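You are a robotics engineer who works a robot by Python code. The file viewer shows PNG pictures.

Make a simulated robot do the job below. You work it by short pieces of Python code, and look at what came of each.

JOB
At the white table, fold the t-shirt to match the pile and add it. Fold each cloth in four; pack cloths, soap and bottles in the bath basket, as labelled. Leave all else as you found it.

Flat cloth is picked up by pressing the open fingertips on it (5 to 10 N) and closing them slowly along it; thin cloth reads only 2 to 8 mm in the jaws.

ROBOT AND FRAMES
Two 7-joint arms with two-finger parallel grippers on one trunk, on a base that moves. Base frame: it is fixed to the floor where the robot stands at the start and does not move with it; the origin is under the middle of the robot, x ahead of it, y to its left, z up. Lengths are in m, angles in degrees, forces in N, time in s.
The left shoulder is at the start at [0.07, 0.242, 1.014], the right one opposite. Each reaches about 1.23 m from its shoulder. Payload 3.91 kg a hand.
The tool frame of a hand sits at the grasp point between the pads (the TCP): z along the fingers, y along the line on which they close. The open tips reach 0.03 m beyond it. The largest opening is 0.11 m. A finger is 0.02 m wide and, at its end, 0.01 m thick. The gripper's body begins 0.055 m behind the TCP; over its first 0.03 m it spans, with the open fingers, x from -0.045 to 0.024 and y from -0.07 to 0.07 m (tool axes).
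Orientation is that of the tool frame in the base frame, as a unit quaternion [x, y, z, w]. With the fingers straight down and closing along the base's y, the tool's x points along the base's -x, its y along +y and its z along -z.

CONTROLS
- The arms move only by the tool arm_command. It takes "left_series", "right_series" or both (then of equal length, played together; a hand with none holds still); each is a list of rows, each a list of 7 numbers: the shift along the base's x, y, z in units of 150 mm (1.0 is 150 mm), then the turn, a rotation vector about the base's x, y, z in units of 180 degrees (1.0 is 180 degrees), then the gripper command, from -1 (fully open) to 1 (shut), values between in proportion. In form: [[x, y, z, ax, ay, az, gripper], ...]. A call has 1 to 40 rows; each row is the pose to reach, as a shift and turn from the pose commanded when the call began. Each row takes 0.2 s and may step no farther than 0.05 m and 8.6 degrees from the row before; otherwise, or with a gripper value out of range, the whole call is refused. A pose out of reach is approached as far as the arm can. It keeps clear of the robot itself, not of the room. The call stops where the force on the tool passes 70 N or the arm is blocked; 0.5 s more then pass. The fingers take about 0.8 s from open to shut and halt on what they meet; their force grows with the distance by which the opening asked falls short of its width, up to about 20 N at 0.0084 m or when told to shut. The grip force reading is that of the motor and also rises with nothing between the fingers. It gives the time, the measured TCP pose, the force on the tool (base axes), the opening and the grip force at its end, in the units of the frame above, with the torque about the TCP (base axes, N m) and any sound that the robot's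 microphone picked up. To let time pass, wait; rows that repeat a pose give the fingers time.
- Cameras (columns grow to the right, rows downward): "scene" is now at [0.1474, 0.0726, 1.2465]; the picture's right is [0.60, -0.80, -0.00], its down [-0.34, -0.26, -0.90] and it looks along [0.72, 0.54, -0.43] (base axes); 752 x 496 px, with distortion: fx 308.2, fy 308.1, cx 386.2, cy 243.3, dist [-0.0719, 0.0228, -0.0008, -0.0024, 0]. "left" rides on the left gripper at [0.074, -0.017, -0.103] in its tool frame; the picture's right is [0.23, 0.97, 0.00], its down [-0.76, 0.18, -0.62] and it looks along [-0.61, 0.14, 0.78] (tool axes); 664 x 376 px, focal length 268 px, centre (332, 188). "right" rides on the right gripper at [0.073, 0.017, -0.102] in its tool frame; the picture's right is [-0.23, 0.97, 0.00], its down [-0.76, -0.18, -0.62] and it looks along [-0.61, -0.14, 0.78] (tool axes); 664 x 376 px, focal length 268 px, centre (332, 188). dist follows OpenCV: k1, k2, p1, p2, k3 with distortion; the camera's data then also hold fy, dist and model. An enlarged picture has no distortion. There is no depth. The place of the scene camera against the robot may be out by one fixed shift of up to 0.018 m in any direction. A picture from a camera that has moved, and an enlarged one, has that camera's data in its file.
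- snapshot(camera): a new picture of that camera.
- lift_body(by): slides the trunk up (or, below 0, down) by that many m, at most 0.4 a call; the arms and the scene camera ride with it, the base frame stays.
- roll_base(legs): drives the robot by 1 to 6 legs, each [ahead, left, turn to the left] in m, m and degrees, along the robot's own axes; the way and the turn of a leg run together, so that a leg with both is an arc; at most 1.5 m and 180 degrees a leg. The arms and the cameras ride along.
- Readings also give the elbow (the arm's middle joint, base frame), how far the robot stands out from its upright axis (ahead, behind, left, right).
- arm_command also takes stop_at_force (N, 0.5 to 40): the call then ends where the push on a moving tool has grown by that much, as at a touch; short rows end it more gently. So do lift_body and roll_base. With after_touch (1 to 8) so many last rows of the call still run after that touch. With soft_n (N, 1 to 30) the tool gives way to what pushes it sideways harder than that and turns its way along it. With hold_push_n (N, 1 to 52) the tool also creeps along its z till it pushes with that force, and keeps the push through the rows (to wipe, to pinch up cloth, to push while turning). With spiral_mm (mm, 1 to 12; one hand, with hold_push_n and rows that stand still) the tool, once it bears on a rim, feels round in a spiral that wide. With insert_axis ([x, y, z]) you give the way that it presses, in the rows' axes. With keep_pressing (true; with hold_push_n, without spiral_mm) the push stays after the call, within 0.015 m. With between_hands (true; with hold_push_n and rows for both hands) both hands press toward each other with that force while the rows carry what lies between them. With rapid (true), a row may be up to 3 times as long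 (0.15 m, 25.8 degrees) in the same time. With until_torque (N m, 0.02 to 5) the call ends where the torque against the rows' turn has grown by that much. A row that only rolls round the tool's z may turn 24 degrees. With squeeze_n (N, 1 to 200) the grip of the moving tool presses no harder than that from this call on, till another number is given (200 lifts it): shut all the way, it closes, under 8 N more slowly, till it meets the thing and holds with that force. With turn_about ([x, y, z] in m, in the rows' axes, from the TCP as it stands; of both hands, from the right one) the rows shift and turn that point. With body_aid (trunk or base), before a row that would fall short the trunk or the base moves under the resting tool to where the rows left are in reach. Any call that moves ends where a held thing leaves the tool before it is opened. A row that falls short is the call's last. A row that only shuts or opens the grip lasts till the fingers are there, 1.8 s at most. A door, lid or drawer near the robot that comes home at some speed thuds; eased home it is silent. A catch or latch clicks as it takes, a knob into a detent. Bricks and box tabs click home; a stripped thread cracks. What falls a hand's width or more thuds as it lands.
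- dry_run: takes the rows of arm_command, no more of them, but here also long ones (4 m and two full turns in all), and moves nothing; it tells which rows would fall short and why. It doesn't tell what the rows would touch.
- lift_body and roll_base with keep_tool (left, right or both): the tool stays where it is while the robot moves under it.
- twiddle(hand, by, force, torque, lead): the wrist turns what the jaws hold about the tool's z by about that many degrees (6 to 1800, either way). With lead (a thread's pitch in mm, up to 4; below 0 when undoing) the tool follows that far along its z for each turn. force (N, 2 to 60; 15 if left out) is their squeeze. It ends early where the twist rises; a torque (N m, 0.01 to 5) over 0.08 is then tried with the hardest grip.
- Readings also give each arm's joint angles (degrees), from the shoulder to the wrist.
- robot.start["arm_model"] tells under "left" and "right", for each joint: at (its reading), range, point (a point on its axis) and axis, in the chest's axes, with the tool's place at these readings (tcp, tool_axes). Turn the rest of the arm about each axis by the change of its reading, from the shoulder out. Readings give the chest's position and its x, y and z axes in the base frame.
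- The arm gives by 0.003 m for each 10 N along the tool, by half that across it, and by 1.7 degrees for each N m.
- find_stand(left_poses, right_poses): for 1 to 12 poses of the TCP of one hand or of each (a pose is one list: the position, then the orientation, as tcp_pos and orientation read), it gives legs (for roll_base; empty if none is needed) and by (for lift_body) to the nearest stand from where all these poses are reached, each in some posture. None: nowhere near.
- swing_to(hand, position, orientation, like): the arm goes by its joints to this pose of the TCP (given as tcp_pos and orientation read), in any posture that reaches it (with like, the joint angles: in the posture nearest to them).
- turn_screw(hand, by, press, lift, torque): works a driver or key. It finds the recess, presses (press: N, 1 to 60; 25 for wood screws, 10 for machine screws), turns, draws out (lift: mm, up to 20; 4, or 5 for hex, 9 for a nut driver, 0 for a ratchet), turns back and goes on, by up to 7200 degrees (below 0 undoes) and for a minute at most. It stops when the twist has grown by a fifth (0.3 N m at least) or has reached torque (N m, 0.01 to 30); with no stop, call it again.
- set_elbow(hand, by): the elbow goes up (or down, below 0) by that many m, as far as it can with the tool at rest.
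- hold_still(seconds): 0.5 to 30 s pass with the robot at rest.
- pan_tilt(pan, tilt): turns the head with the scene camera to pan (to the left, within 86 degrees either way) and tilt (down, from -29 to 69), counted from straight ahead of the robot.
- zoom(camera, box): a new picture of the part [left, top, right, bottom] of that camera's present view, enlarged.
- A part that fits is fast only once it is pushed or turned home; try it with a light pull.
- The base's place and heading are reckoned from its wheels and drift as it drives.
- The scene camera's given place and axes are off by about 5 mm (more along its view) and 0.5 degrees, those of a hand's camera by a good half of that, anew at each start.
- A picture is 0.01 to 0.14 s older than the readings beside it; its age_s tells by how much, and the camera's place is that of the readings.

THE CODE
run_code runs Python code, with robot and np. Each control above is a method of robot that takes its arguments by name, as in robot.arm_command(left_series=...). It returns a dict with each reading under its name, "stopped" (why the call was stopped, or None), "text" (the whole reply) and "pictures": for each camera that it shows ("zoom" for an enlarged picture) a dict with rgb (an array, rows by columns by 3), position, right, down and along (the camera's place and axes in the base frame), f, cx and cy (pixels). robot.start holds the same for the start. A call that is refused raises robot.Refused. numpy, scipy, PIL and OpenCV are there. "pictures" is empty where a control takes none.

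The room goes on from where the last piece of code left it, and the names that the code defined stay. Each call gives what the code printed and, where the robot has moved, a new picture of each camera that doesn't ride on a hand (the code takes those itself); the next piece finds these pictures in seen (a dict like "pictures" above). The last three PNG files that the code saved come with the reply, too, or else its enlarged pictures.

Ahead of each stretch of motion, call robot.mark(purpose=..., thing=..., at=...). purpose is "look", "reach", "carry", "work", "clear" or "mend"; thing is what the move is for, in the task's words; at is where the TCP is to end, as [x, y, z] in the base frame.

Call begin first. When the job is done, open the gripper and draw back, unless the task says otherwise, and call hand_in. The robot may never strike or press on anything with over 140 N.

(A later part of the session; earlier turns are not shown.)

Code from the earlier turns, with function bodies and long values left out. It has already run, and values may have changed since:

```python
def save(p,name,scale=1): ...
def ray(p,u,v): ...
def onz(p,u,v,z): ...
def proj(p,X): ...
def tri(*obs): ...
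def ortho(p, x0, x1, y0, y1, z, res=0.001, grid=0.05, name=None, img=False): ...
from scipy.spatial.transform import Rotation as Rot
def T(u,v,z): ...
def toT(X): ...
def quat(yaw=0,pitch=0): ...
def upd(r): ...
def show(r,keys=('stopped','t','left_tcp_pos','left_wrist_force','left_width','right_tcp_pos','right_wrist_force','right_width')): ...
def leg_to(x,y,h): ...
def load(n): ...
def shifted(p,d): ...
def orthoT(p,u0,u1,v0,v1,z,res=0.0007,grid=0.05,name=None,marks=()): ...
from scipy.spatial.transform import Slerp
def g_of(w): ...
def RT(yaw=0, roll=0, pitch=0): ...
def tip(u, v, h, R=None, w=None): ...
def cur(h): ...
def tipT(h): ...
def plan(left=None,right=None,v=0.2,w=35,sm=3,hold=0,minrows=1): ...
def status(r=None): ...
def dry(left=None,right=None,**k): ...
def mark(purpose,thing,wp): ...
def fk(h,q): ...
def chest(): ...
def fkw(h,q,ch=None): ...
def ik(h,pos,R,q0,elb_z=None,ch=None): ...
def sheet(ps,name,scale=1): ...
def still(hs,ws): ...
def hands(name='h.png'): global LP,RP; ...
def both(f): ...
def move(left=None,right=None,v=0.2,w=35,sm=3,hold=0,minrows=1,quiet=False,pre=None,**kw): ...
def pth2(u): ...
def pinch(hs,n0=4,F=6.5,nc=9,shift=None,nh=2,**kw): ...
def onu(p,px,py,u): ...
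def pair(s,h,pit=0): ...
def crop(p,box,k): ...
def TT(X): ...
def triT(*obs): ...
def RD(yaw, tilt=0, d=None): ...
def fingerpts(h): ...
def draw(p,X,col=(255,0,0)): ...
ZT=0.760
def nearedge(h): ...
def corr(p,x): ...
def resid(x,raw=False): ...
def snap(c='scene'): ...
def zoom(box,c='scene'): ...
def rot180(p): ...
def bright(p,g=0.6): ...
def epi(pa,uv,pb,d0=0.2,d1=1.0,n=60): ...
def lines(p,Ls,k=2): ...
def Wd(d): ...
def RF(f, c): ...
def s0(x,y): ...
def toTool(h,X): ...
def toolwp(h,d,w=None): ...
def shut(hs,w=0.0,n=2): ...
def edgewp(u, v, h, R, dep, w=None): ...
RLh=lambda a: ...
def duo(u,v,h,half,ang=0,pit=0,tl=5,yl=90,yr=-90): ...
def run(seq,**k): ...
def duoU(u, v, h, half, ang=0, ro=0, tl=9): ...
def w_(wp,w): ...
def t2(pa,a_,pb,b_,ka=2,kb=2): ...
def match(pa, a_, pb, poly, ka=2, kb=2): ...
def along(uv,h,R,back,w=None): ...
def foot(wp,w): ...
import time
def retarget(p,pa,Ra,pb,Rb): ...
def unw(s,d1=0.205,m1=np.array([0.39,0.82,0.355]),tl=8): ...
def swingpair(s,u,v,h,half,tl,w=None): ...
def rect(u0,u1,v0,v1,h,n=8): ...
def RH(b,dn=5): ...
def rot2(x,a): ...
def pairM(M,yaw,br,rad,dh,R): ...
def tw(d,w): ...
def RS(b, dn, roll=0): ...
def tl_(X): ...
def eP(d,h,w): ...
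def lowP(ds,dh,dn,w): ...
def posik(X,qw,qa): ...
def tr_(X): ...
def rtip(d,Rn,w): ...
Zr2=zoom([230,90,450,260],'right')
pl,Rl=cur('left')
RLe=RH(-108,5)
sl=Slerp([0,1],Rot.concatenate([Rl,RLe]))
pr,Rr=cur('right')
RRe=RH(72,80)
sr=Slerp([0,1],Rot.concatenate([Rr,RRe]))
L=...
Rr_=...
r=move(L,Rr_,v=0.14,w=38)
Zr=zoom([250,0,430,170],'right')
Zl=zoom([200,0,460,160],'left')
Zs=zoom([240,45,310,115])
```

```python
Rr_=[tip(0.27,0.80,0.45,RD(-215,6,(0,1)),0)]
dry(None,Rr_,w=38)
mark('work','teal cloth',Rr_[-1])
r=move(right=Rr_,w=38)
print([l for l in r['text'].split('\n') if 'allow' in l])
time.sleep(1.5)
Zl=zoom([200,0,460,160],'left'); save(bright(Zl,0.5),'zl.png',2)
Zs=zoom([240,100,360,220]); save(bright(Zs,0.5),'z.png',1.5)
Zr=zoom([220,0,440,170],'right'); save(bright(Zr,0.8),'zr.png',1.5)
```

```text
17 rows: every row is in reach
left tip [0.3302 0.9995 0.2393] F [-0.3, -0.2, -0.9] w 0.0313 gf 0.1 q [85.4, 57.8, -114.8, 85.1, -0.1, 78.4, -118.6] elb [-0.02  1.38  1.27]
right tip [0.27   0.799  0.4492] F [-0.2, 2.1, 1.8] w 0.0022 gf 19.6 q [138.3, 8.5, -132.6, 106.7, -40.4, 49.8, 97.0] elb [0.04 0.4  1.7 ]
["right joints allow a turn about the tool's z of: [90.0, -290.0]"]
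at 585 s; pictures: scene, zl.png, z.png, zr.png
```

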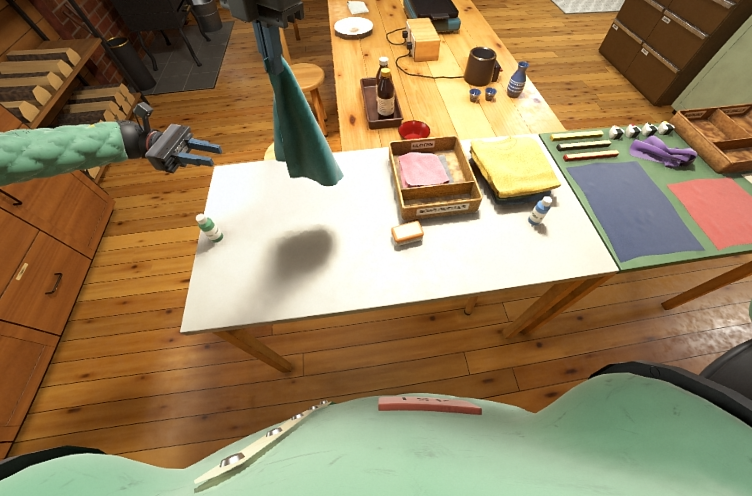

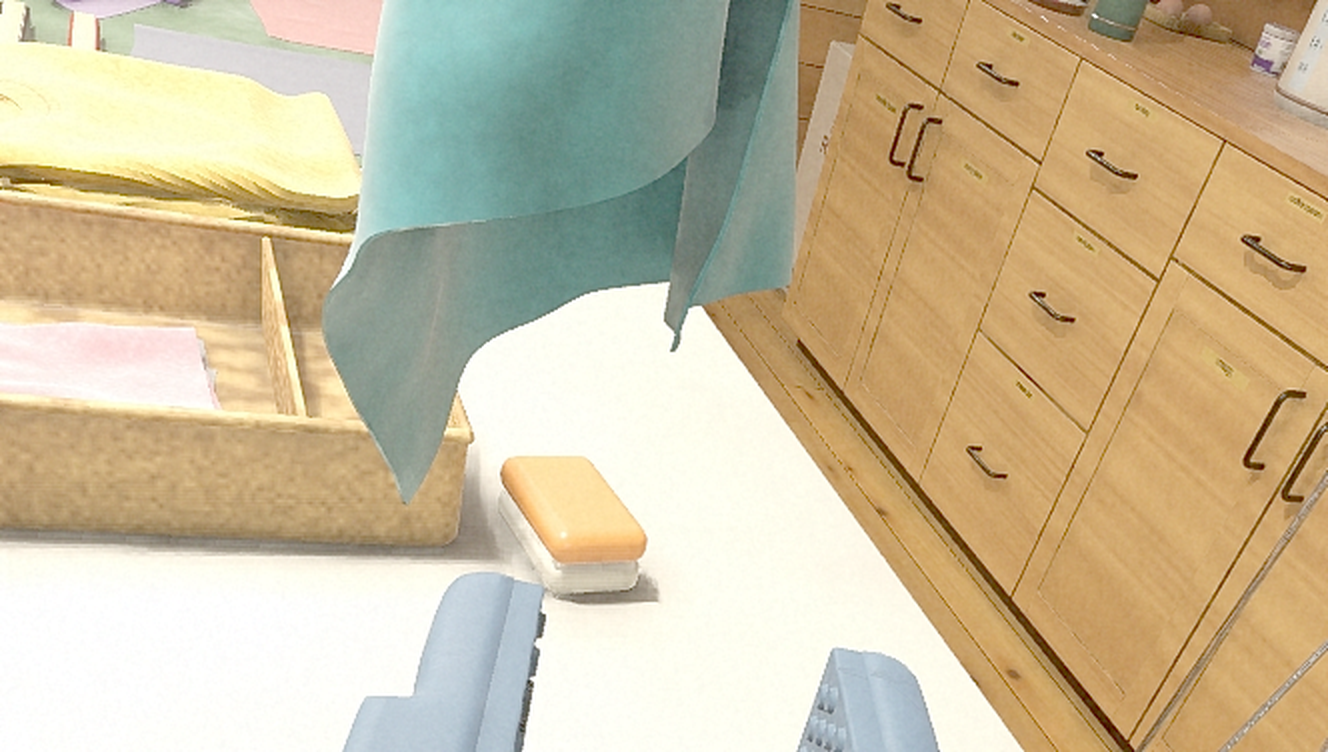

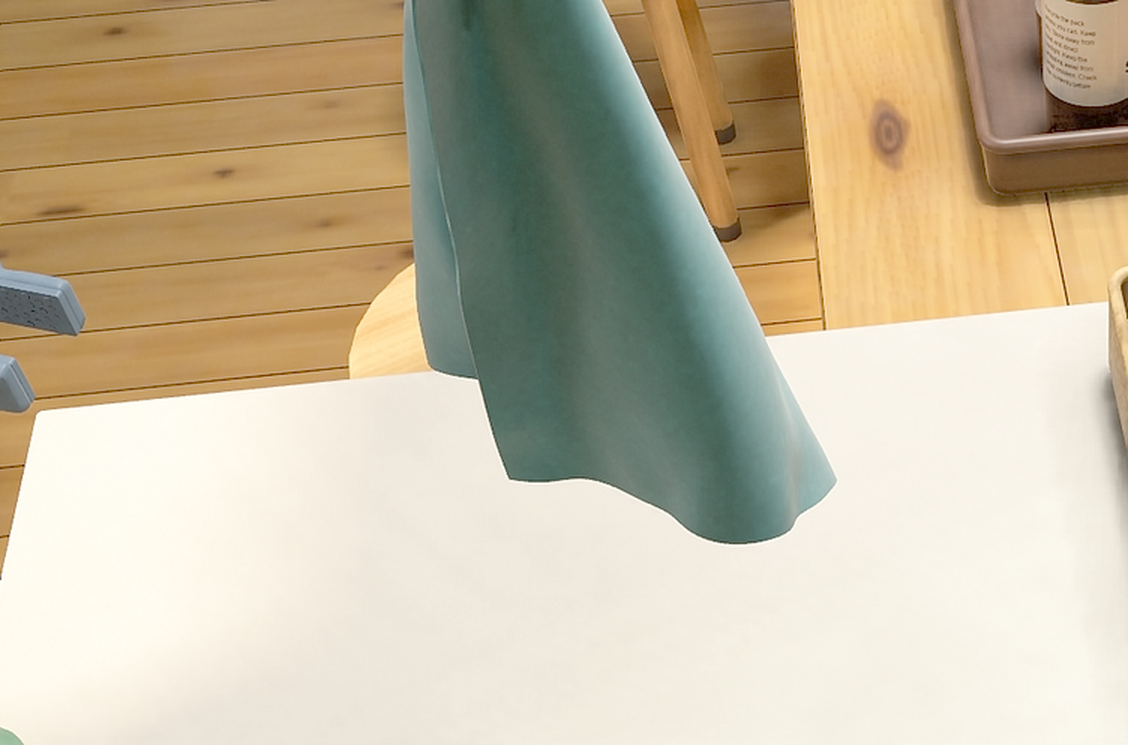

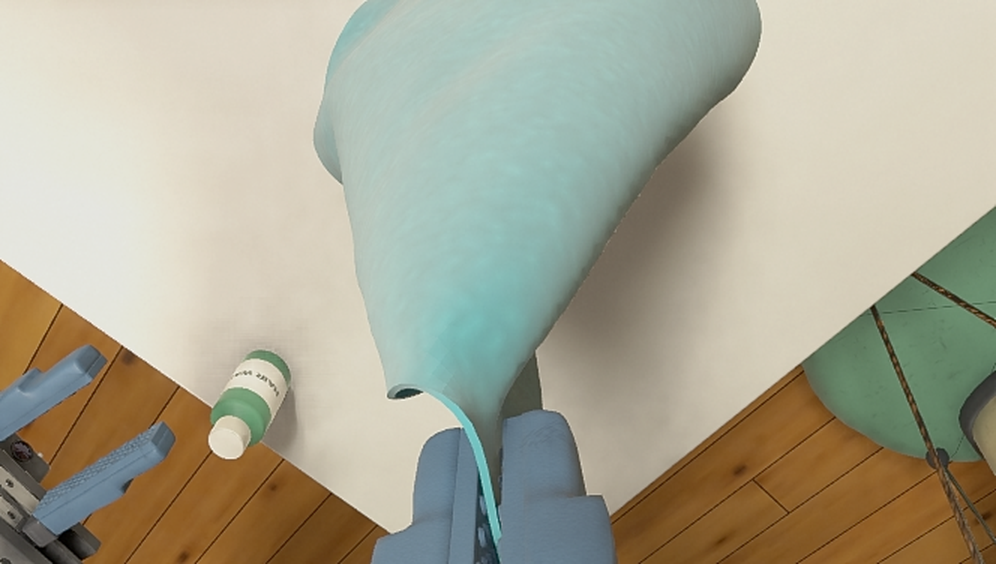

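```python
X,e=t2(Zs,(509,478),Zl,(692,304),1.5,2); print('F',X,e,tl_(X))
fe=[(692,304),(708,260),(730,205),(748,150),(762,100),(778,40),(787,0)]
for a in [(497,440),(486,405),(476,370),(466,325),(459,280)]:
    m=match(Zs,a,Zl,fe,1.5,2);print('F-G',a,m,tl_(m[0]))
fb=[(692,304),(730,296),(770,290),(790,286)]
for a in [(545,481),(585,478),(630,492),(675,516),(710,540)]:
    m=match(Zs,a,Zl,fb,1.5,2);print('F-E',a,m,tl_(m[0]))
o,d=ray(Zl,674/2,350/2)
for s in(0.30,0.33,0.36,0.39,0.42): print(TT(o+s*d), (proj(Zs,o+s*d)[0]*1.5).round())
o,d=ray(Zl,714/2,125/2)
for s in(0.27,0.30,0.33,0.36): print('fold',TT(o+s*d), (proj(Zs,o+s*d)[0]*1.5).round())
```

```text
F [0.267  0.8327 0.2199] [0.0054, 0.0054] [-0.0033  0.0089  0.1792]
F-G (497, 440) (array([0.2735, 0.8373, 0.2265]), np.float64(0.0001), array([694., 299.])) [0.0027 0.0041 0.1723]
F-G (486, 405) (array([0.2692, 0.8352, 0.2475]), np.float64(0.0001), array([732., 199.])) [0.0239 0.0076 0.1737]
F-G (476, 370) (array([0.2671, 0.8335, 0.2655]), np.float64(0.0001), array([761., 105.])) [0.042  0.0091 0.1743]
F-G (466, 325) (array([0.2669, 0.8316, 0.2845]), np.float64(0.0016), array([787.,   0.])) [0.0611 0.0087 0.1745]
F-G (459, 280) (array([0.2733, 0.8339, 0.2899]), np.float64(0.0154), array([787.,   0.])) [0.0662 0.0033 0.1698]
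F-E (545, 481) (array([0.253 , 0.8202, 0.2235]), np.float64(0.0), array([748., 293.])) [0.0017 0.0184 0.195 ]
F-E (585, 478) (array([0.2609, 0.8078, 0.2151]), np.float64(0.0), array([695., 303.])) [-0.0058  0.007   0.2051]
F-E (630, 492) (array([0.2559, 0.7926, 0.2098]), np.float64(0.0011), array([692., 304.])) [-0.0096  0.0071  0.2215]
F-E (675, 516) (array([0.2475, 0.7769, 0.2043]), np.float64(0.0001), array([698., 303.])) [-0.0135  0.0103  0.2395]
F-E (710, 540) (array([0.2355, 0.7647, 0.2022]), np.float64(0.0), array([722., 298.])) [-0.0142  0.0179  0.2549]
[0.2811 0.8518 0.2205] [463. 441.]
[0.2707 0.8257 0.2101] [540. 474.]
[0.2603 0.7995 0.1997] [617. 506.]
[0.2499 0.7734 0.1894] [692. 538.]
[0.2394 0.7472 0.179 ] [766. 569.]
fold [0.2895 0.8672 0.2681] [380. 330.]
fold [0.2788 0.8399 0.2619] [462. 357.]
fold [0.2682 0.8125 0.2556] [544. 383.]
fold [0.2575 0.7852 0.2494] [626. 410.]
at 585 s; pictures: none, as the robot has not moved
```

```python
Zl=zoom([310,0,400,90],'left'); save(bright(Zl,0.45),'zl.png',2)
Zs=zoom([262,130,332,196]); save(bright(Zs,0.45),'z.png',1.5)
```

```text
at 587 s; pictures: zl.png, z.png
```

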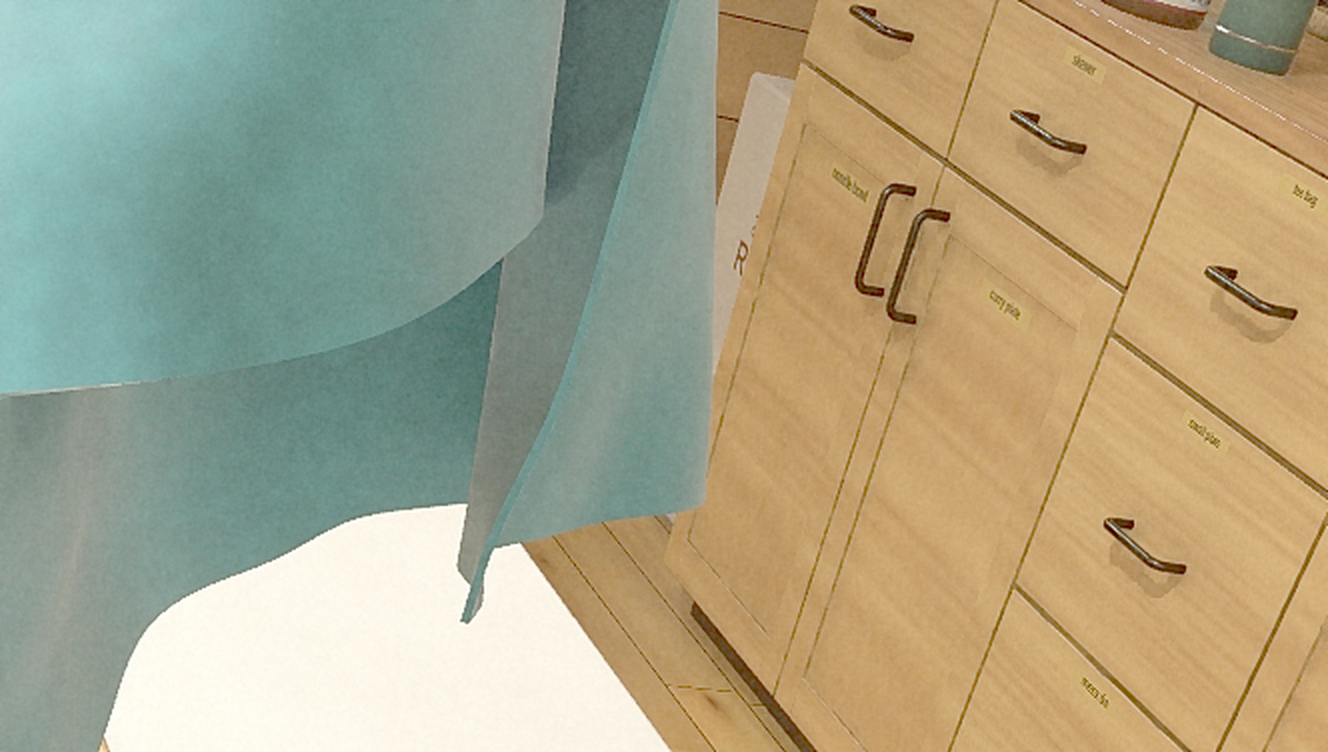

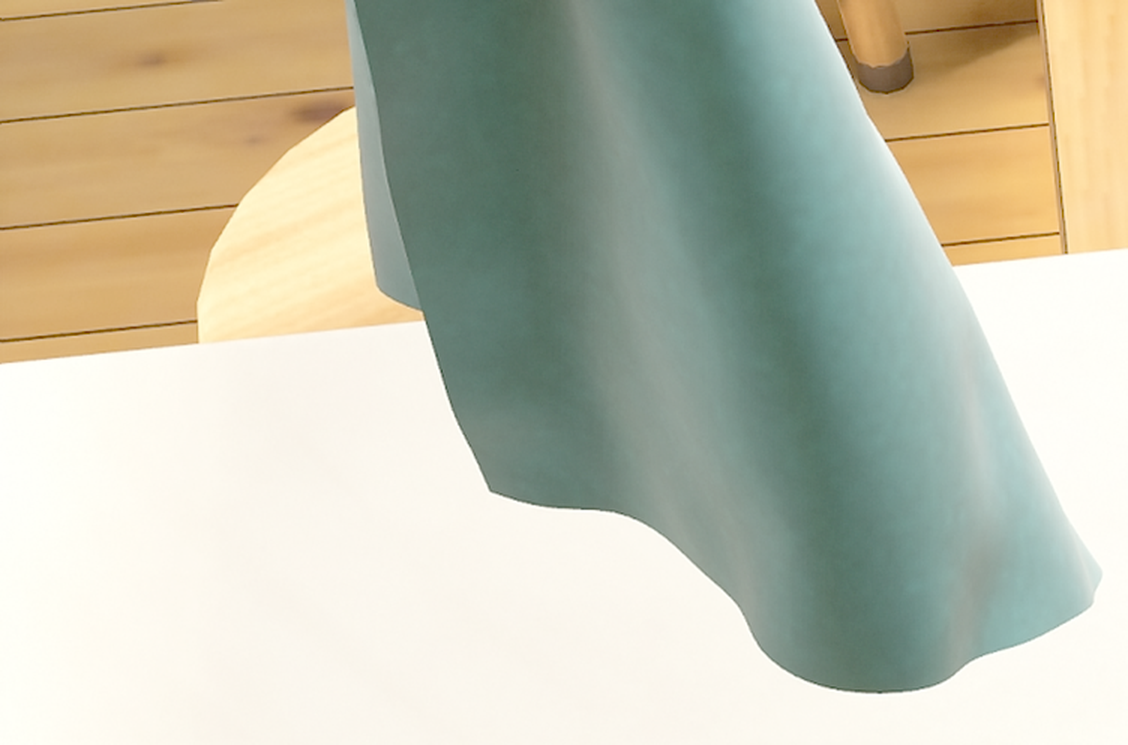

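```python
X,e=t2(Zs,(490,490),Zl,(465,622),1.5,2); print('F',X,e,tl_(X))
fe=[(465,622),(485,560),(515,490),(550,415),(580,330),(610,220),(645,90),(672,0)]
for a in [(472,450),(452,402),(435,345),(420,300),(402,230)]:
    m=match(Zs,a,Zl,fe,1.5,2);print('F-G',a,m,tl_(m[0]))
for a,b in [((545,506),(478,603)),((620,513),(460,567))]:
    X,e=t2(Zs,a,Zl,b,1.5,2); print('F-E',X,e,tl_(X))
```

```text
F [0.2758 0.8362 0.2141] [0.0002, 0.0002] [-0.0096  0.0016  0.1737]
F-G (472, 450) (array([0.2745, 0.8364, 0.2264]), np.float64(0.0), array([498., 529.])) [0.0027 0.0029 0.1728]
F-G (452, 402) (array([0.2705, 0.8356, 0.2432]), np.float64(0.0), array([558., 391.])) [0.0196 0.0065 0.1733]
F-G (435, 345) (array([0.2686, 0.8341, 0.2596]), np.float64(0.0), array([604., 243.])) [0.0361 0.0078 0.1738]
F-G (420, 300) (array([0.2681, 0.8335, 0.2713]), np.float64(0.0), array([634., 130.])) [0.0478 0.0081 0.1735]
F-G (402, 230) (array([0.2686, 0.8332, 0.2854]), np.float64(0.0036), array([672.,   0.])) [0.0619 0.0076 0.1724]
F-E [0.2706 0.8254 0.2127] [0.0001, 0.0001] [-0.0099  0.0032  0.1857]
F-E [0.2682 0.8103 0.2113] [0.0002, 0.0002] [-0.01    0.0008  0.2008]
at 587 s; pictures: none, as the robot has not moved
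```

```python
L=[toolwp('left',[0.005,0.003,0.15],0.028),toolwp('left',[0.005,0.003,0.199],0.028)]
mark('reach','teal cloth',L[-1])
r=move(left=L,v=[0.14,0.06],sm=3)
Zl=zoom([230,60,450,240],'left'); save(bright(Zl,0.5),'zl.png',2)
Zs=zoom([262,130,332,196]); save(bright(Zs,0.45),'z.png',1.5)
```

```text
left tip [0.2653 0.8112 0.2265] F [-0.3, 0.1, -0.8] w 0.0284 gf 0.0 q [83.2, 51.8, -113.9, 100.4, 1.8, 57.2, -120.1] elb [0.03 1.34 1.25]
right tip [0.2698 0.7992 0.4493] F [-0.4, 1.8, 1.3] w 0.0022 gf 19.9 q [138.2, 8.4, -132.5, 106.7, -40.4, 49.8, 97.1] elb [0.04 0.4  1.7 ]
at 590 s; pictures: scene, zl.png, z.png
```

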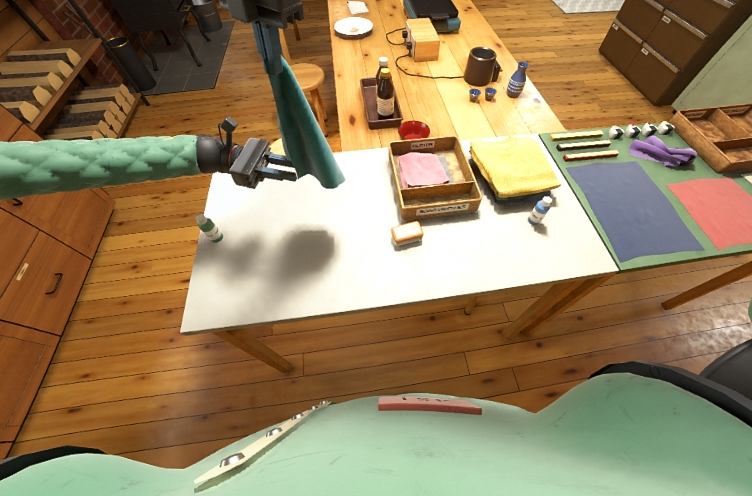

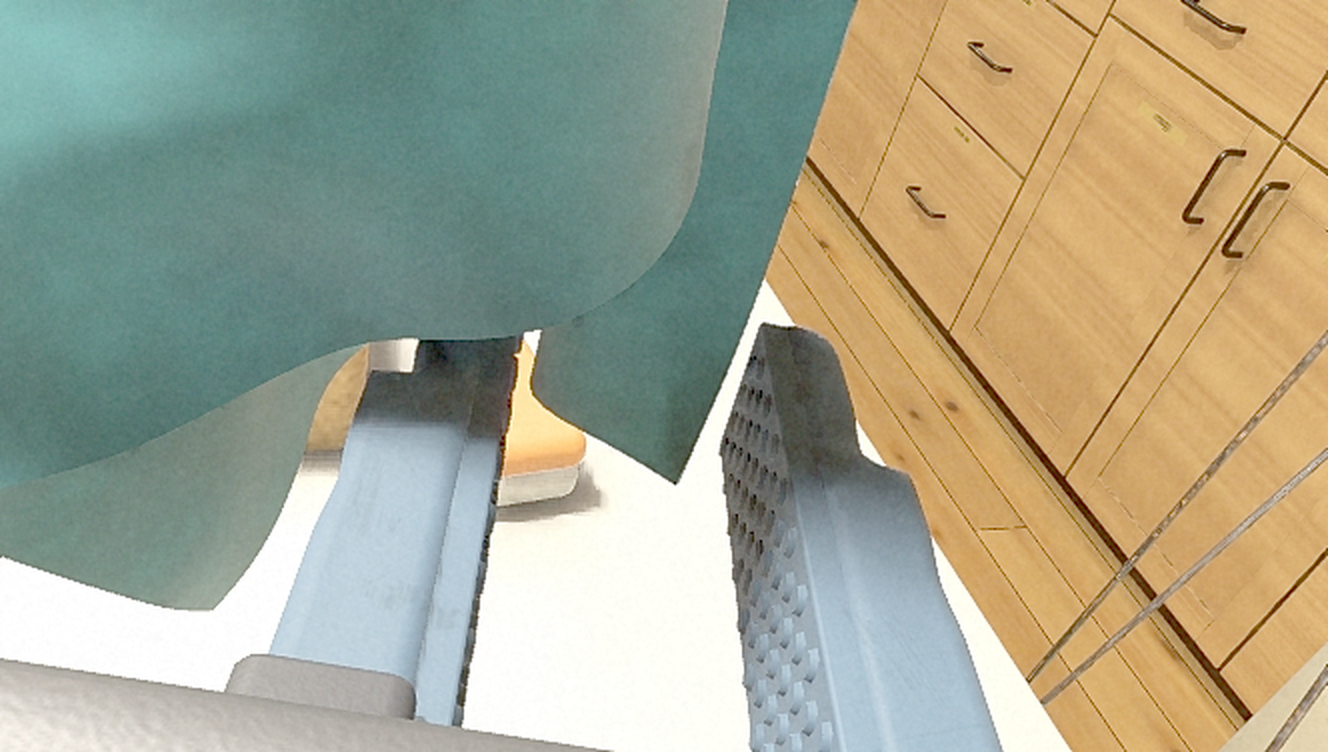

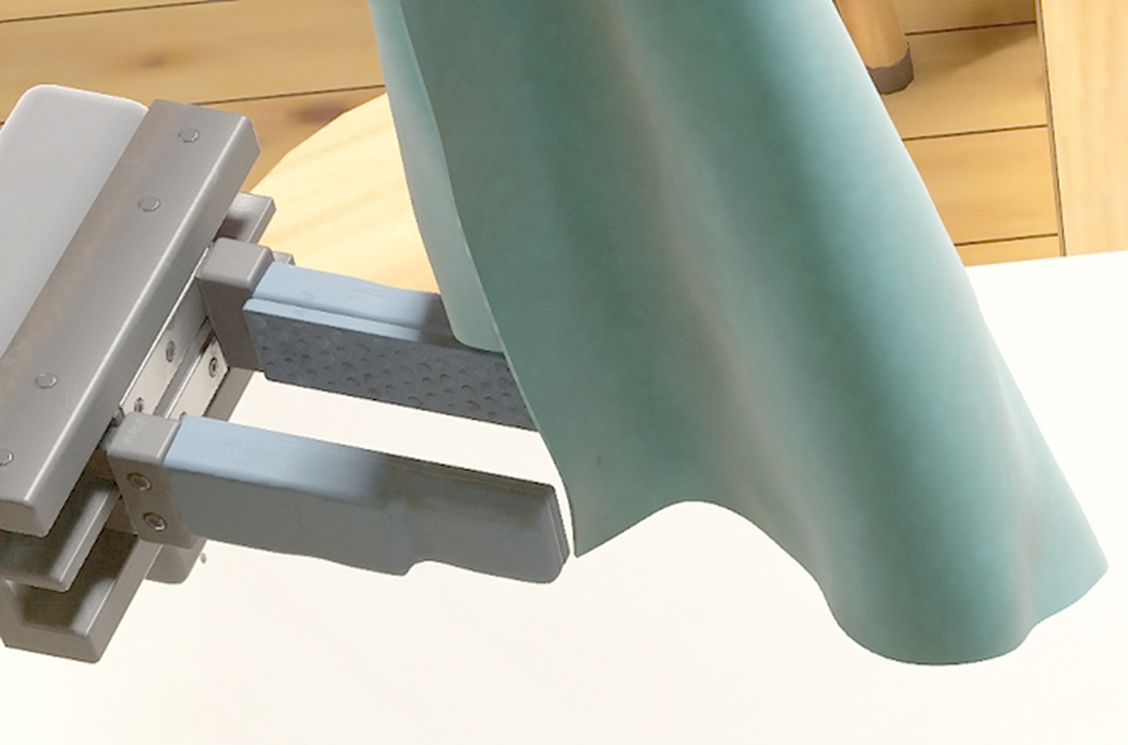

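```python
X,e=t2(Zs,(577,557),Zl,(677,484),1.5,2); print('F',X,e,tl_(X))
fe=[(677,484),(715,400),(750,320),(775,250),(810,140),(855,0)]
for a in [(570,500),(550,445),(520,385),(495,330),(470,250)]:
    m=match(Zs,a,Zl,fe,1.5,2);print('F-G',a,m,tl_(m[0]))
fb=[(677,484),(600,440),(545,405),(531,380),(538,335)]
for a in [(610,537),(650,513),(695,501),(740,515)]:
    m=match(Zs,a,Zl,fb,1.5,2);print('F-E',a,m,tl_(m[0]))
dw=[(0,488),(100,458),(200,415),(290,370),(370,342),(450,338),(530,330),(610,300),(670,245),(697,180)]
for a in [(455,338),(475,347),(500,351)]:
    m=match(Zs,a,Zl,dw,1.5,2);print('D wing',a,m,tl_(m[0]))
Zl2=zoom([180,0,480,200],'left'); save(bright(Zl2,0.45),'zl.png',2)
```

```text
F [0.2574 0.8186 0.211 ] [0.0005, 0.0005] [-0.0159  0.0098 -0.0032]
F-G (570, 500) (array([0.2522, 0.8142, 0.2323]), np.float64(0.0), array([741., 341.])) [0.0059 0.0134 0.0007]
F-G (550, 445) (array([0.2521, 0.8142, 0.2473]), np.float64(0.0), array([778., 242.])) [ 0.0208  0.0136 -0.0006]
F-G (520, 385) (array([0.2538, 0.8162, 0.2616]), np.float64(0.0), array([810., 140.])) [ 0.0348  0.0126 -0.0043]
F-G (495, 330) (array([0.2549, 0.8174, 0.2745]), np.float64(0.0001), array([846.,  29.])) [ 0.0475  0.0119 -0.007 ]
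F-G (470, 250) (array([0.2624, 0.8221, 0.2823]), np.float64(0.0093), array([855.,   0.])) [ 0.0547  0.0063 -0.0145]
F-E (610, 537) (array([0.263 , 0.8118, 0.2104]), np.float64(0.0), array([624., 454.])) [-0.016   0.0024  0.0016]
F-E (650, 513) (array([0.2692, 0.8037, 0.21  ]), np.float64(0.0001), array([569., 420.])) [-0.0159 -0.006   0.0074]
F-E (695, 501) (array([0.2721, 0.7947, 0.2091]), np.float64(0.0), array([535., 387.])) [-0.0161 -0.0116  0.0151]
F-E (740, 515) (array([0.2698, 0.7861, 0.206 ]), np.float64(0.0001), array([533., 368.])) [-0.0184 -0.0121  0.0242]
D wing (455, 338) (array([0.2825, 0.8329, 0.2492]), np.float64(0.0), array([587., 308.])) [ 0.0203 -0.0095 -0.0279]
D wing (475, 347) (array([0.2825, 0.8298, 0.2465]), np.float64(0.0), array([575., 313.])) [ 0.0179 -0.0105 -0.0247]
D wing (500, 351) (array([0.286 , 0.8263, 0.2416]), np.float64(0.0), array([528., 330.])) [ 0.0132 -0.0149 -0.0221]
at 591 s; pictures: zl.png
```

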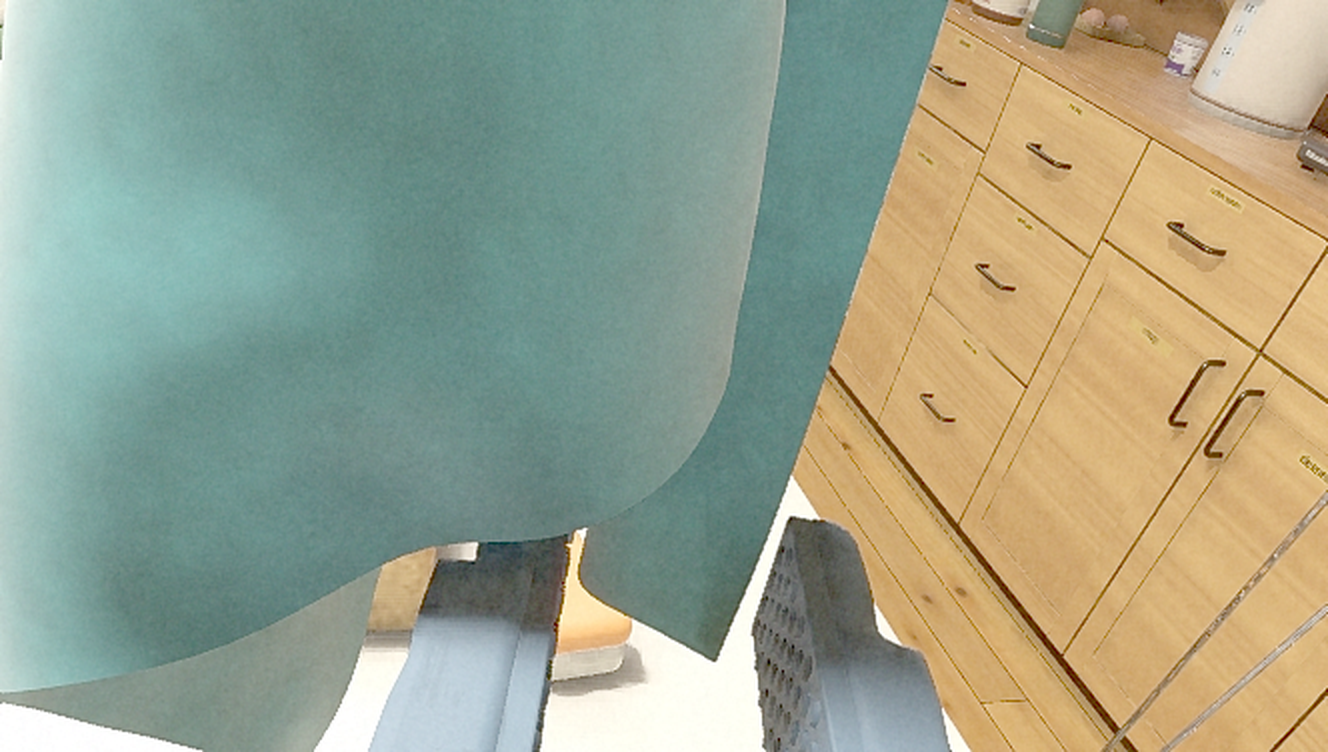

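```python
L=[toolwp('left',[-0.007,0.005,0.0],0.028)]
r=move(left=L,v=0.02,sm=2,hold=2)
time.sleep(0.8)
Zl=zoom([230,60,450,240],'left'); save(bright(Zl,0.5),'zl.png',2)
Zs=zoom([262,130,332,196]); save(bright(Zs,0.45),'z.png',1.5)
```

```text
left tip [0.2615 0.8136 0.22  ] F [-0.3, 0.1, -0.7] w 0.0284 gf 0.2 q [82.6, 52.0, -113.8, 100.5, 1.5, 57.2, -120.5] elb [0.02 1.34 1.25]
right tip [0.2697 0.7993 0.4493] F [-0.2, 1.8, 1.8] w 0.0022 gf 20.6 q [138.2, 8.4, -132.6, 106.7, -40.4, 49.8, 97.1] elb [0.04 0.4  1.7 ]
at 593 s; pictures: scene, zl.png, z.png
```

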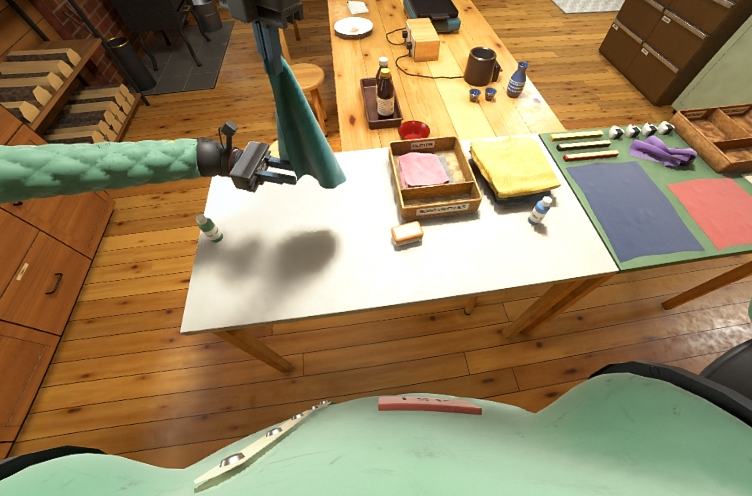

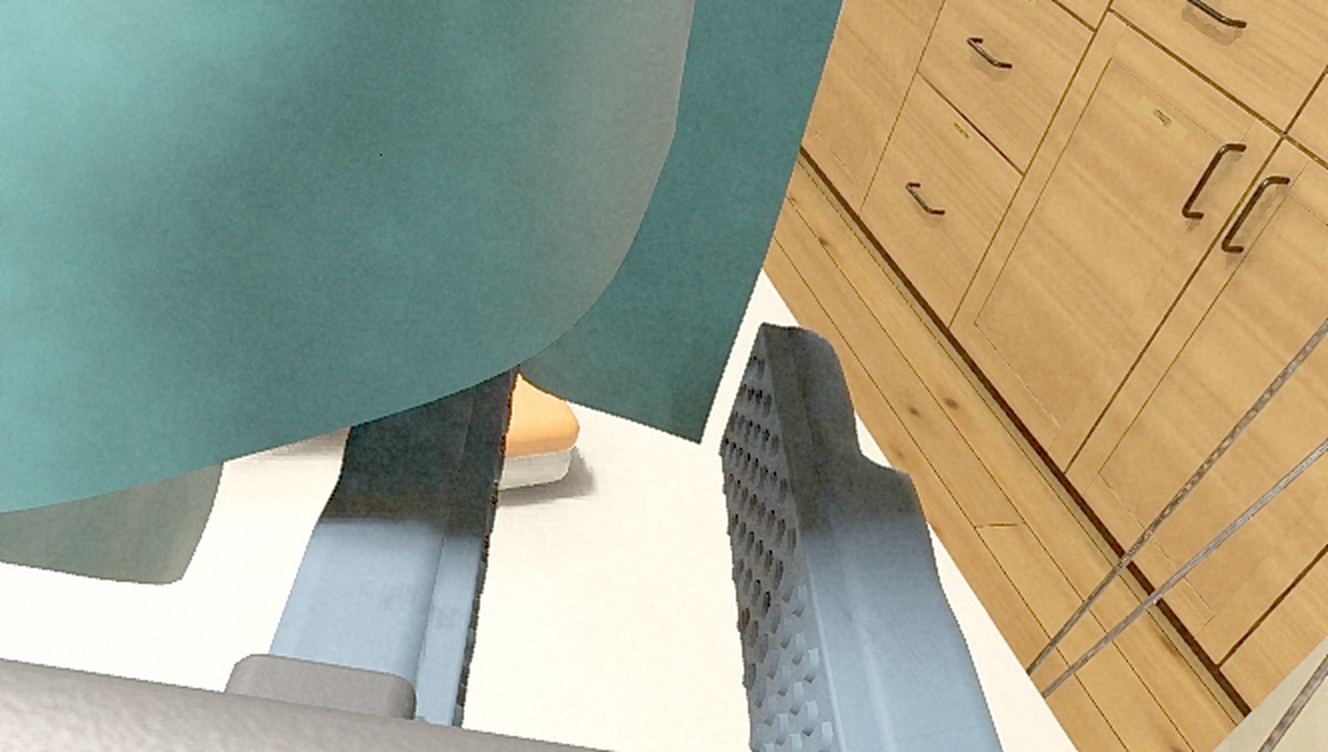

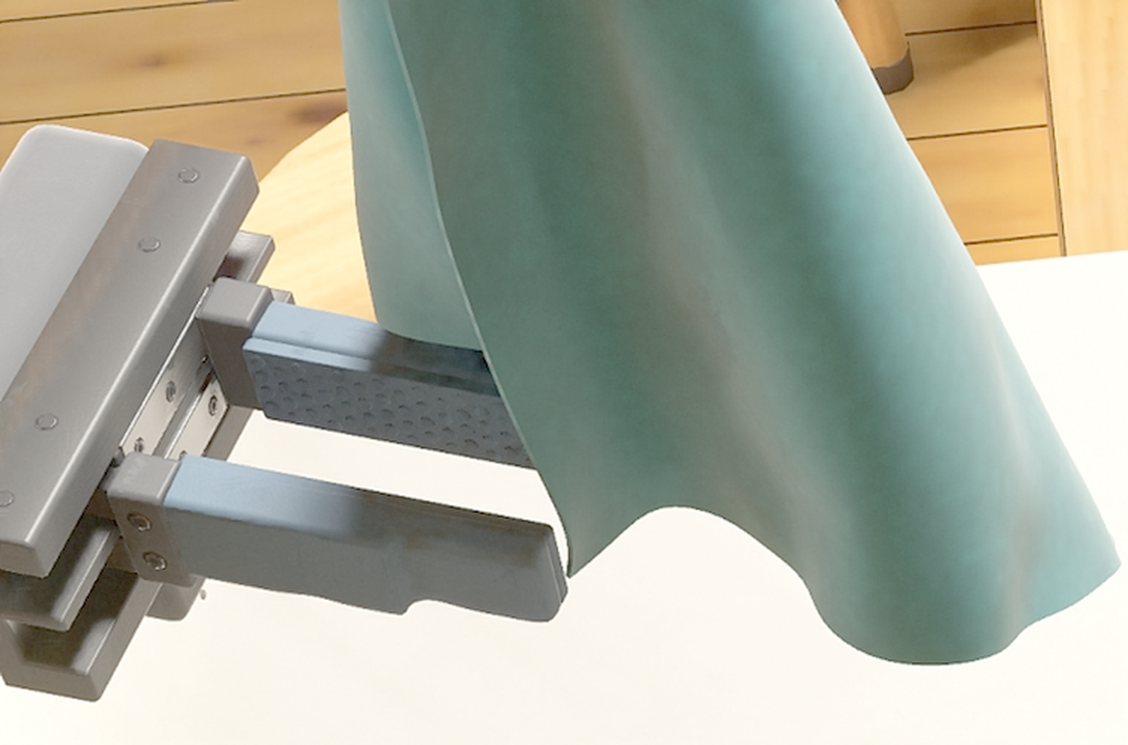

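```python
X,e=t2(Zs,(568,578),Zl,(700,443),1.5,2); print('F',X,e,tl_(X))
fe=[(700,443),(730,360),(765,265),(800,150),(842,0)]
for a in [(565,520),(543,470),(510,410),(485,350),(462,280)]:
    m=match(Zs,a,Zl,fe,1.5,2);print('F-G',a,m,tl_(m[0]))
fb=[(700,443),(620,418),(560,397),(520,373)]
for a in [(600,550),(630,522),(660,508),(690,506)]:
    m=match(Zs,a,Zl,fb,1.5,2);print('F-E',a,m,tl_(m[0]))
dw=[(0,513),(120,490),(230,460),(350,425),(450,392),(520,362),(580,315),(620,260),(650,195),(675,130)]
for a in [(380,322),(400,333),(440,342),(480,350)]:
    m=match(Zs,a,Zl,dw,1.5,2);print('D wing',a,m,tl_(m[0]))
p,R=cur('left')
for h in (0.206,0.21):
    for a in [(720,516),(760,545),(800,578),(825,635)]:
        X=TT(onz(Zs,a[0]/1.5,a[1]/1.5,ZT+h)); print(h,a,X,tl_(X))
save(bright(snap('right'),0.6),'r.png',2)
save(bright(snap('left'),0.5),'l.png',2)
```

```text
F [0.2518 0.8202 0.2114] [0.0002, 0.0002] [-0.0088  0.0112 -0.0025]
F-G (565, 520) (array([0.2487, 0.8158, 0.2305]), np.float64(0.0001), array([749., 309.])) [0.0106 0.0129 0.001 ]
F-G (543, 470) (array([0.2495, 0.8166, 0.2435]), np.float64(0.0001), array([778., 224.])) [ 0.0235  0.0124 -0.0012]
F-G (510, 410) (array([0.2517, 0.8193, 0.2575]), np.float64(0.0), array([808., 123.])) [ 0.0372  0.0111 -0.0057]
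F-G (485, 350) (array([0.2535, 0.8204, 0.2711]), np.float64(0.0002), array([842.,   0.])) [ 0.0506  0.0098 -0.0084]
F-G (462, 280) (array([0.2611, 0.8254, 0.2763]), np.float64(0.0099), array([842.,   0.])) [ 0.0551  0.0041 -0.016 ]
F-E (600, 550) (array([0.2599, 0.814 , 0.2101]), np.float64(0.0001), array([630., 421.])) [-0.0098  0.0016  0.001 ]
F-E (630, 522) (array([0.2678, 0.8081, 0.2093]), np.float64(0.0001), array([565., 399.])) [-0.0103 -0.0077  0.0042]
F-E (660, 508) (array([0.2718, 0.8022, 0.2085]), np.float64(0.0001), array([528., 378.])) [-0.0107 -0.0133  0.0087]
F-E (690, 506) (array([0.2722, 0.7971, 0.2065]), np.float64(0.0023), array([520., 373.])) [-0.0123 -0.0153  0.0136]
D wing (380, 322) (array([0.2954, 0.8499, 0.2438]), np.float64(0.0), array([455., 390.])) [ 0.0198 -0.021  -0.0469]
D wing (400, 333) (array([0.2947, 0.8467, 0.2412]), np.float64(0.0), array([454., 390.])) [ 0.0175 -0.0213 -0.0434]
D wing (440, 342) (array([0.2748, 0.8339, 0.2554]), np.float64(0.0), array([651., 193.])) [ 0.0333 -0.0063 -0.0264]
D wing (480, 350) (array([0.2705, 0.8259, 0.2562]), np.float64(0.0), array([668., 148.])) [ 0.0348 -0.0047 -0.0176]
0.206 (720, 516) [0.2702 0.7904 0.206 ] [-0.0122 -0.0155  0.0206]
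0.206 (760, 545) [0.2607 0.7823 0.206 ] [-0.0112 -0.0089  0.0312]
0.206 (800, 578) [0.2503 0.7742 0.206 ] [-0.0103 -0.0016  0.042 ]
0.206 (825, 635) [0.2339 0.7695 0.206 ] [-0.0095  0.0126  0.0515]
0.21 (720, 516) [0.2661 0.7896 0.21  ] [-0.008  -0.0118  0.0222]
0.21 (760, 545) [0.2567 0.7815 0.21  ] [-0.0071 -0.0054  0.0328]
0.21 (800, 578) [0.2464 0.7735 0.21  ] [-0.0062  0.0019  0.0435]
0.21 (825, 635) [0.2301 0.7688 0.21  ] [-0.0053  0.016   0.053 ]
at 593 s; pictures: r.png, l.png
```

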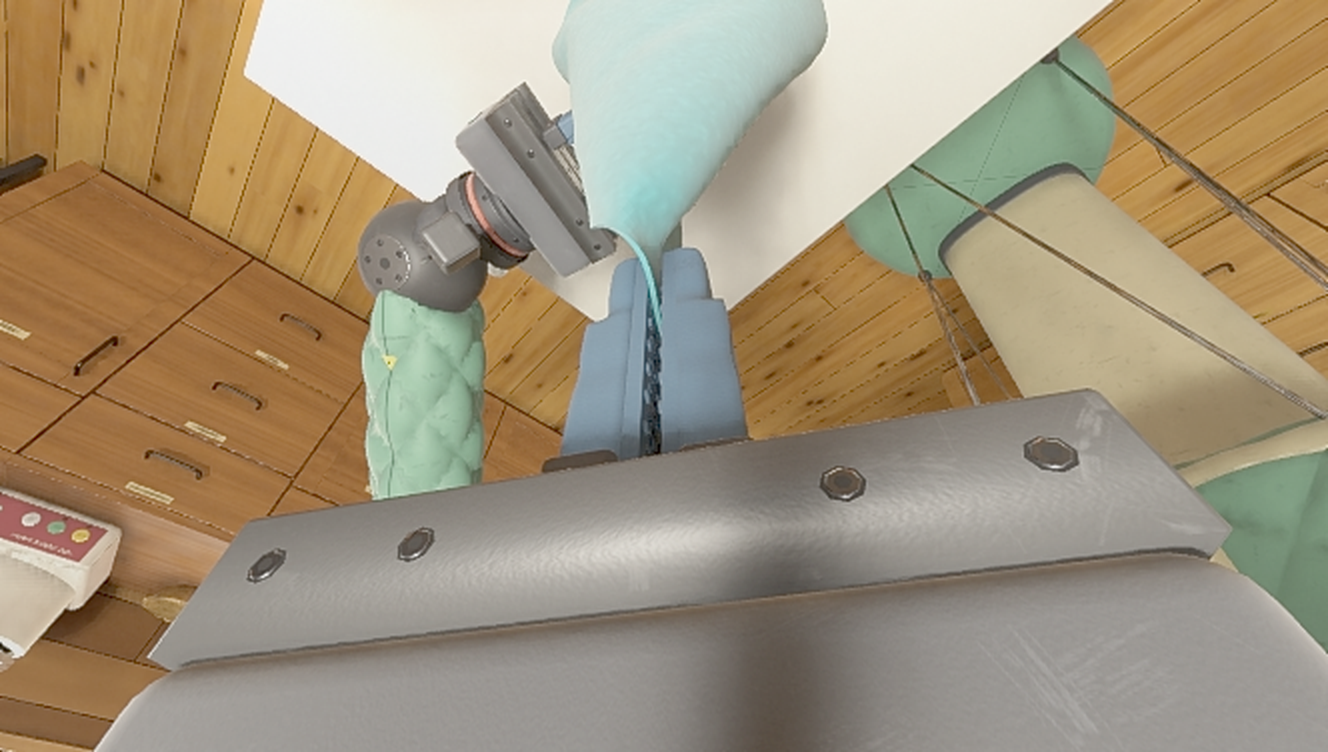

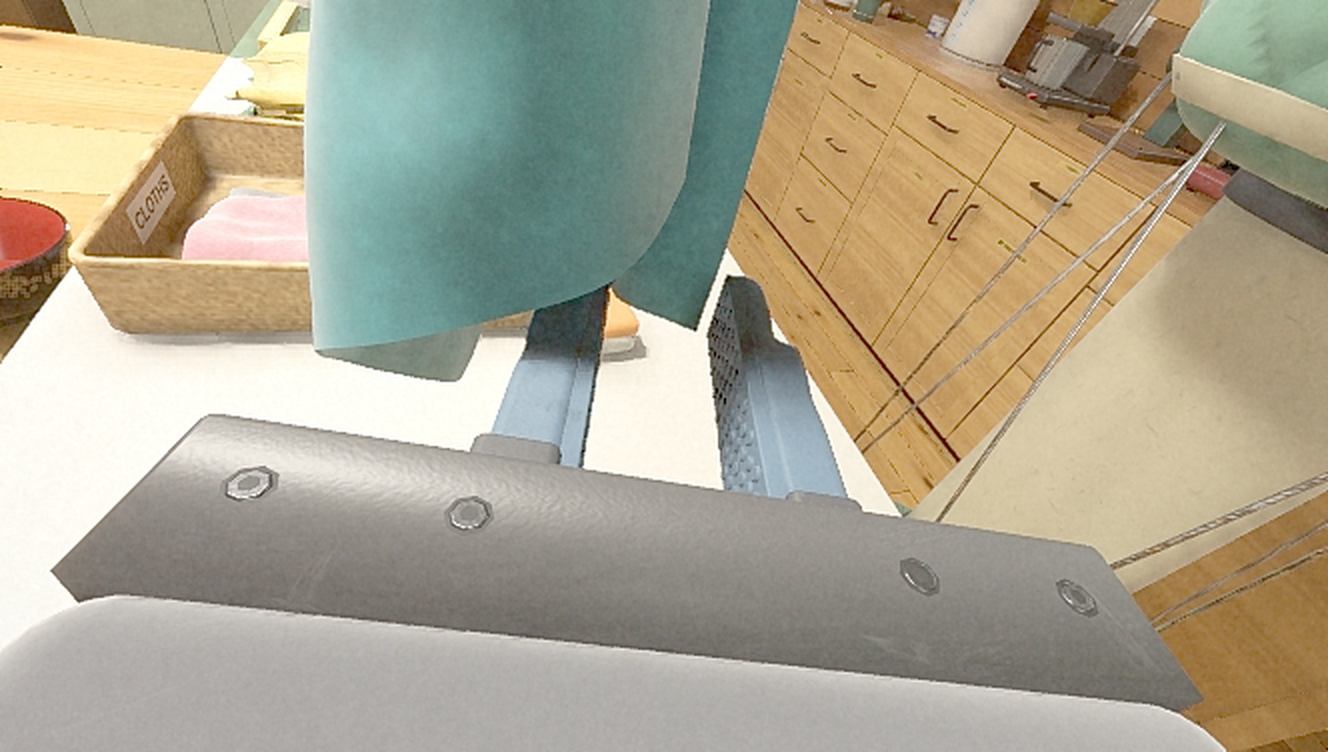

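```python
L=[toolwp('left',[0.0,0.004,-0.013],0.037)]
r=move(left=L,v=0.03,sm=2,hold=2)
time.sleep(0.8)
Zl=zoom([230,60,450,240],'left'); save(bright(Zl,0.5),'zl.png',2)
Zs=zoom([262,130,332,196]); save(bright(Zs,0.45),'z.png',1.5)
```

```text
left tip [0.262  0.8274 0.2204] F [-0.5, -0.2, -0.7] w 0.0353 gf 0.1 q [82.5, 53.0, -113.6, 100.2, 1.1, 58.5, -120.2] elb [0.02 1.35 1.25]
right tip [0.2698 0.7993 0.4493] F [-0.3, 1.5, 1.9] w 0.0022 gf 20.7 q [138.2, 8.4, -132.6, 106.7, -40.4, 49.8, 97.1] elb [0.04 0.4  1.7 ]
at 596 s; pictures: scene, zl.png, z.png
```

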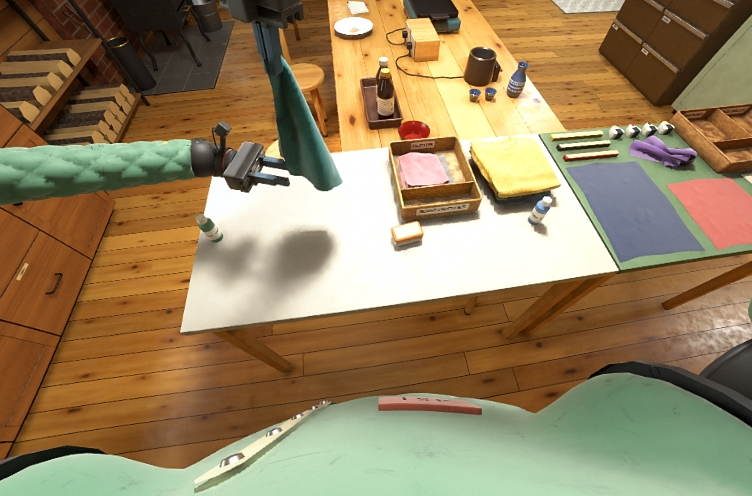

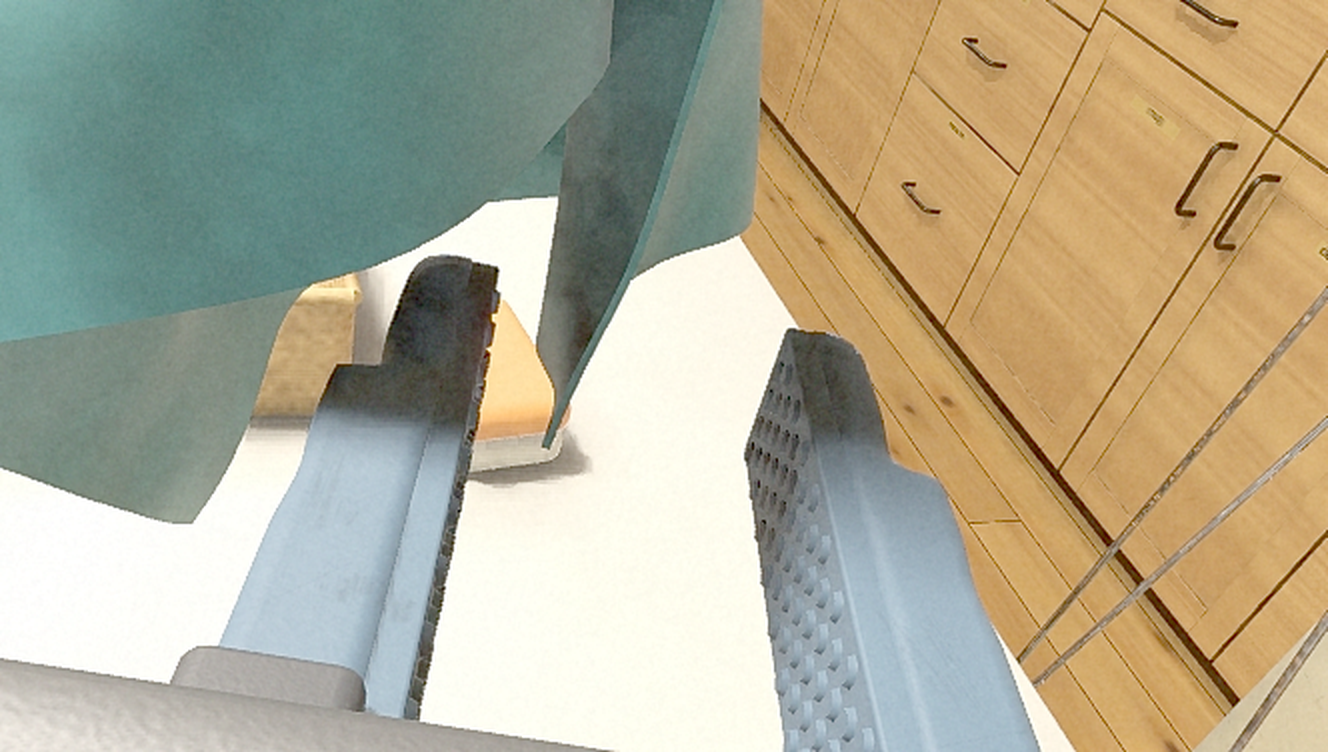

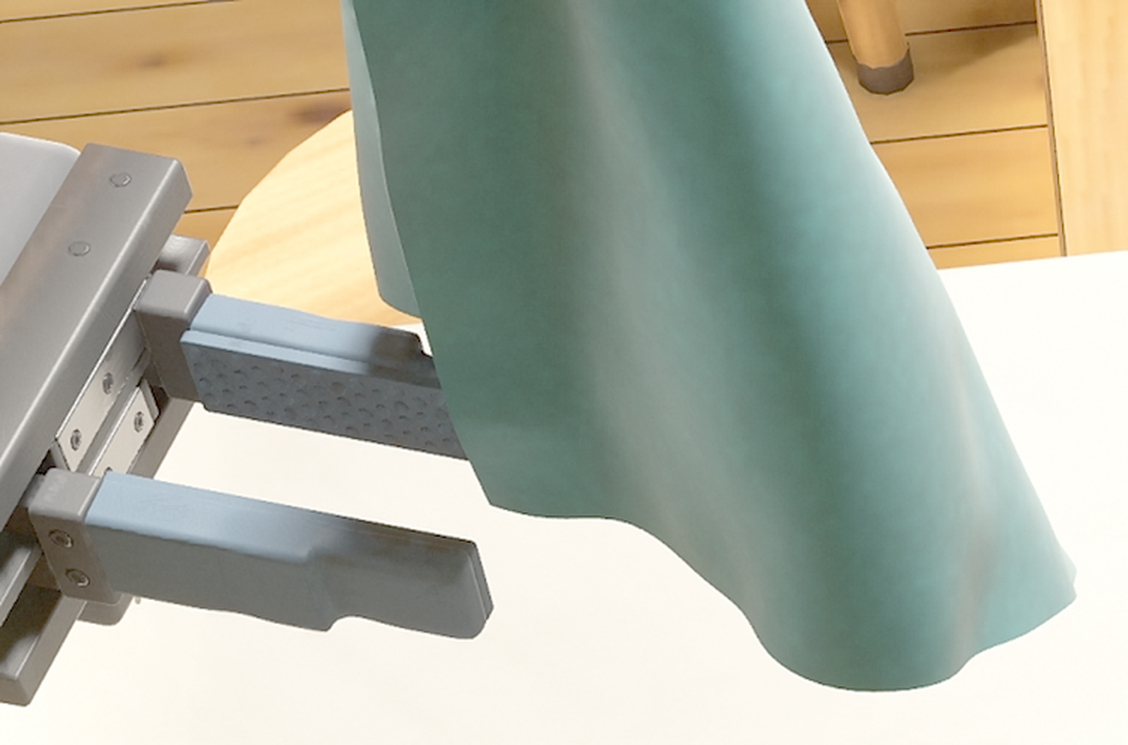

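```python
X,e=t2(Zs,(490,504),Zl,(546,447),1.5,2); a=tl_(X); print('F',X,e,a)
dz=float(a[2]+0.025); print(dz)
L=[toolwp('left',[0.0015,-0.004,dz],0.028)]
r=move(left=L,v=0.03,sm=2,quiet=True)
Zl=zoom([230,60,450,240],'left'); save(bright(Zl,0.5),'zl0.png',1.5)
Zs=zoom([262,130,332,196]); save(bright(Zs,0.45),'z.png',1.2)
```

```text
F [0.2746 0.8359 0.2124] [0.0005, 0.0005] [-0.009  -0.0094 -0.0113]
0.013700000000000002
at 597 s; pictures: scene, zl0.png, z.png
```

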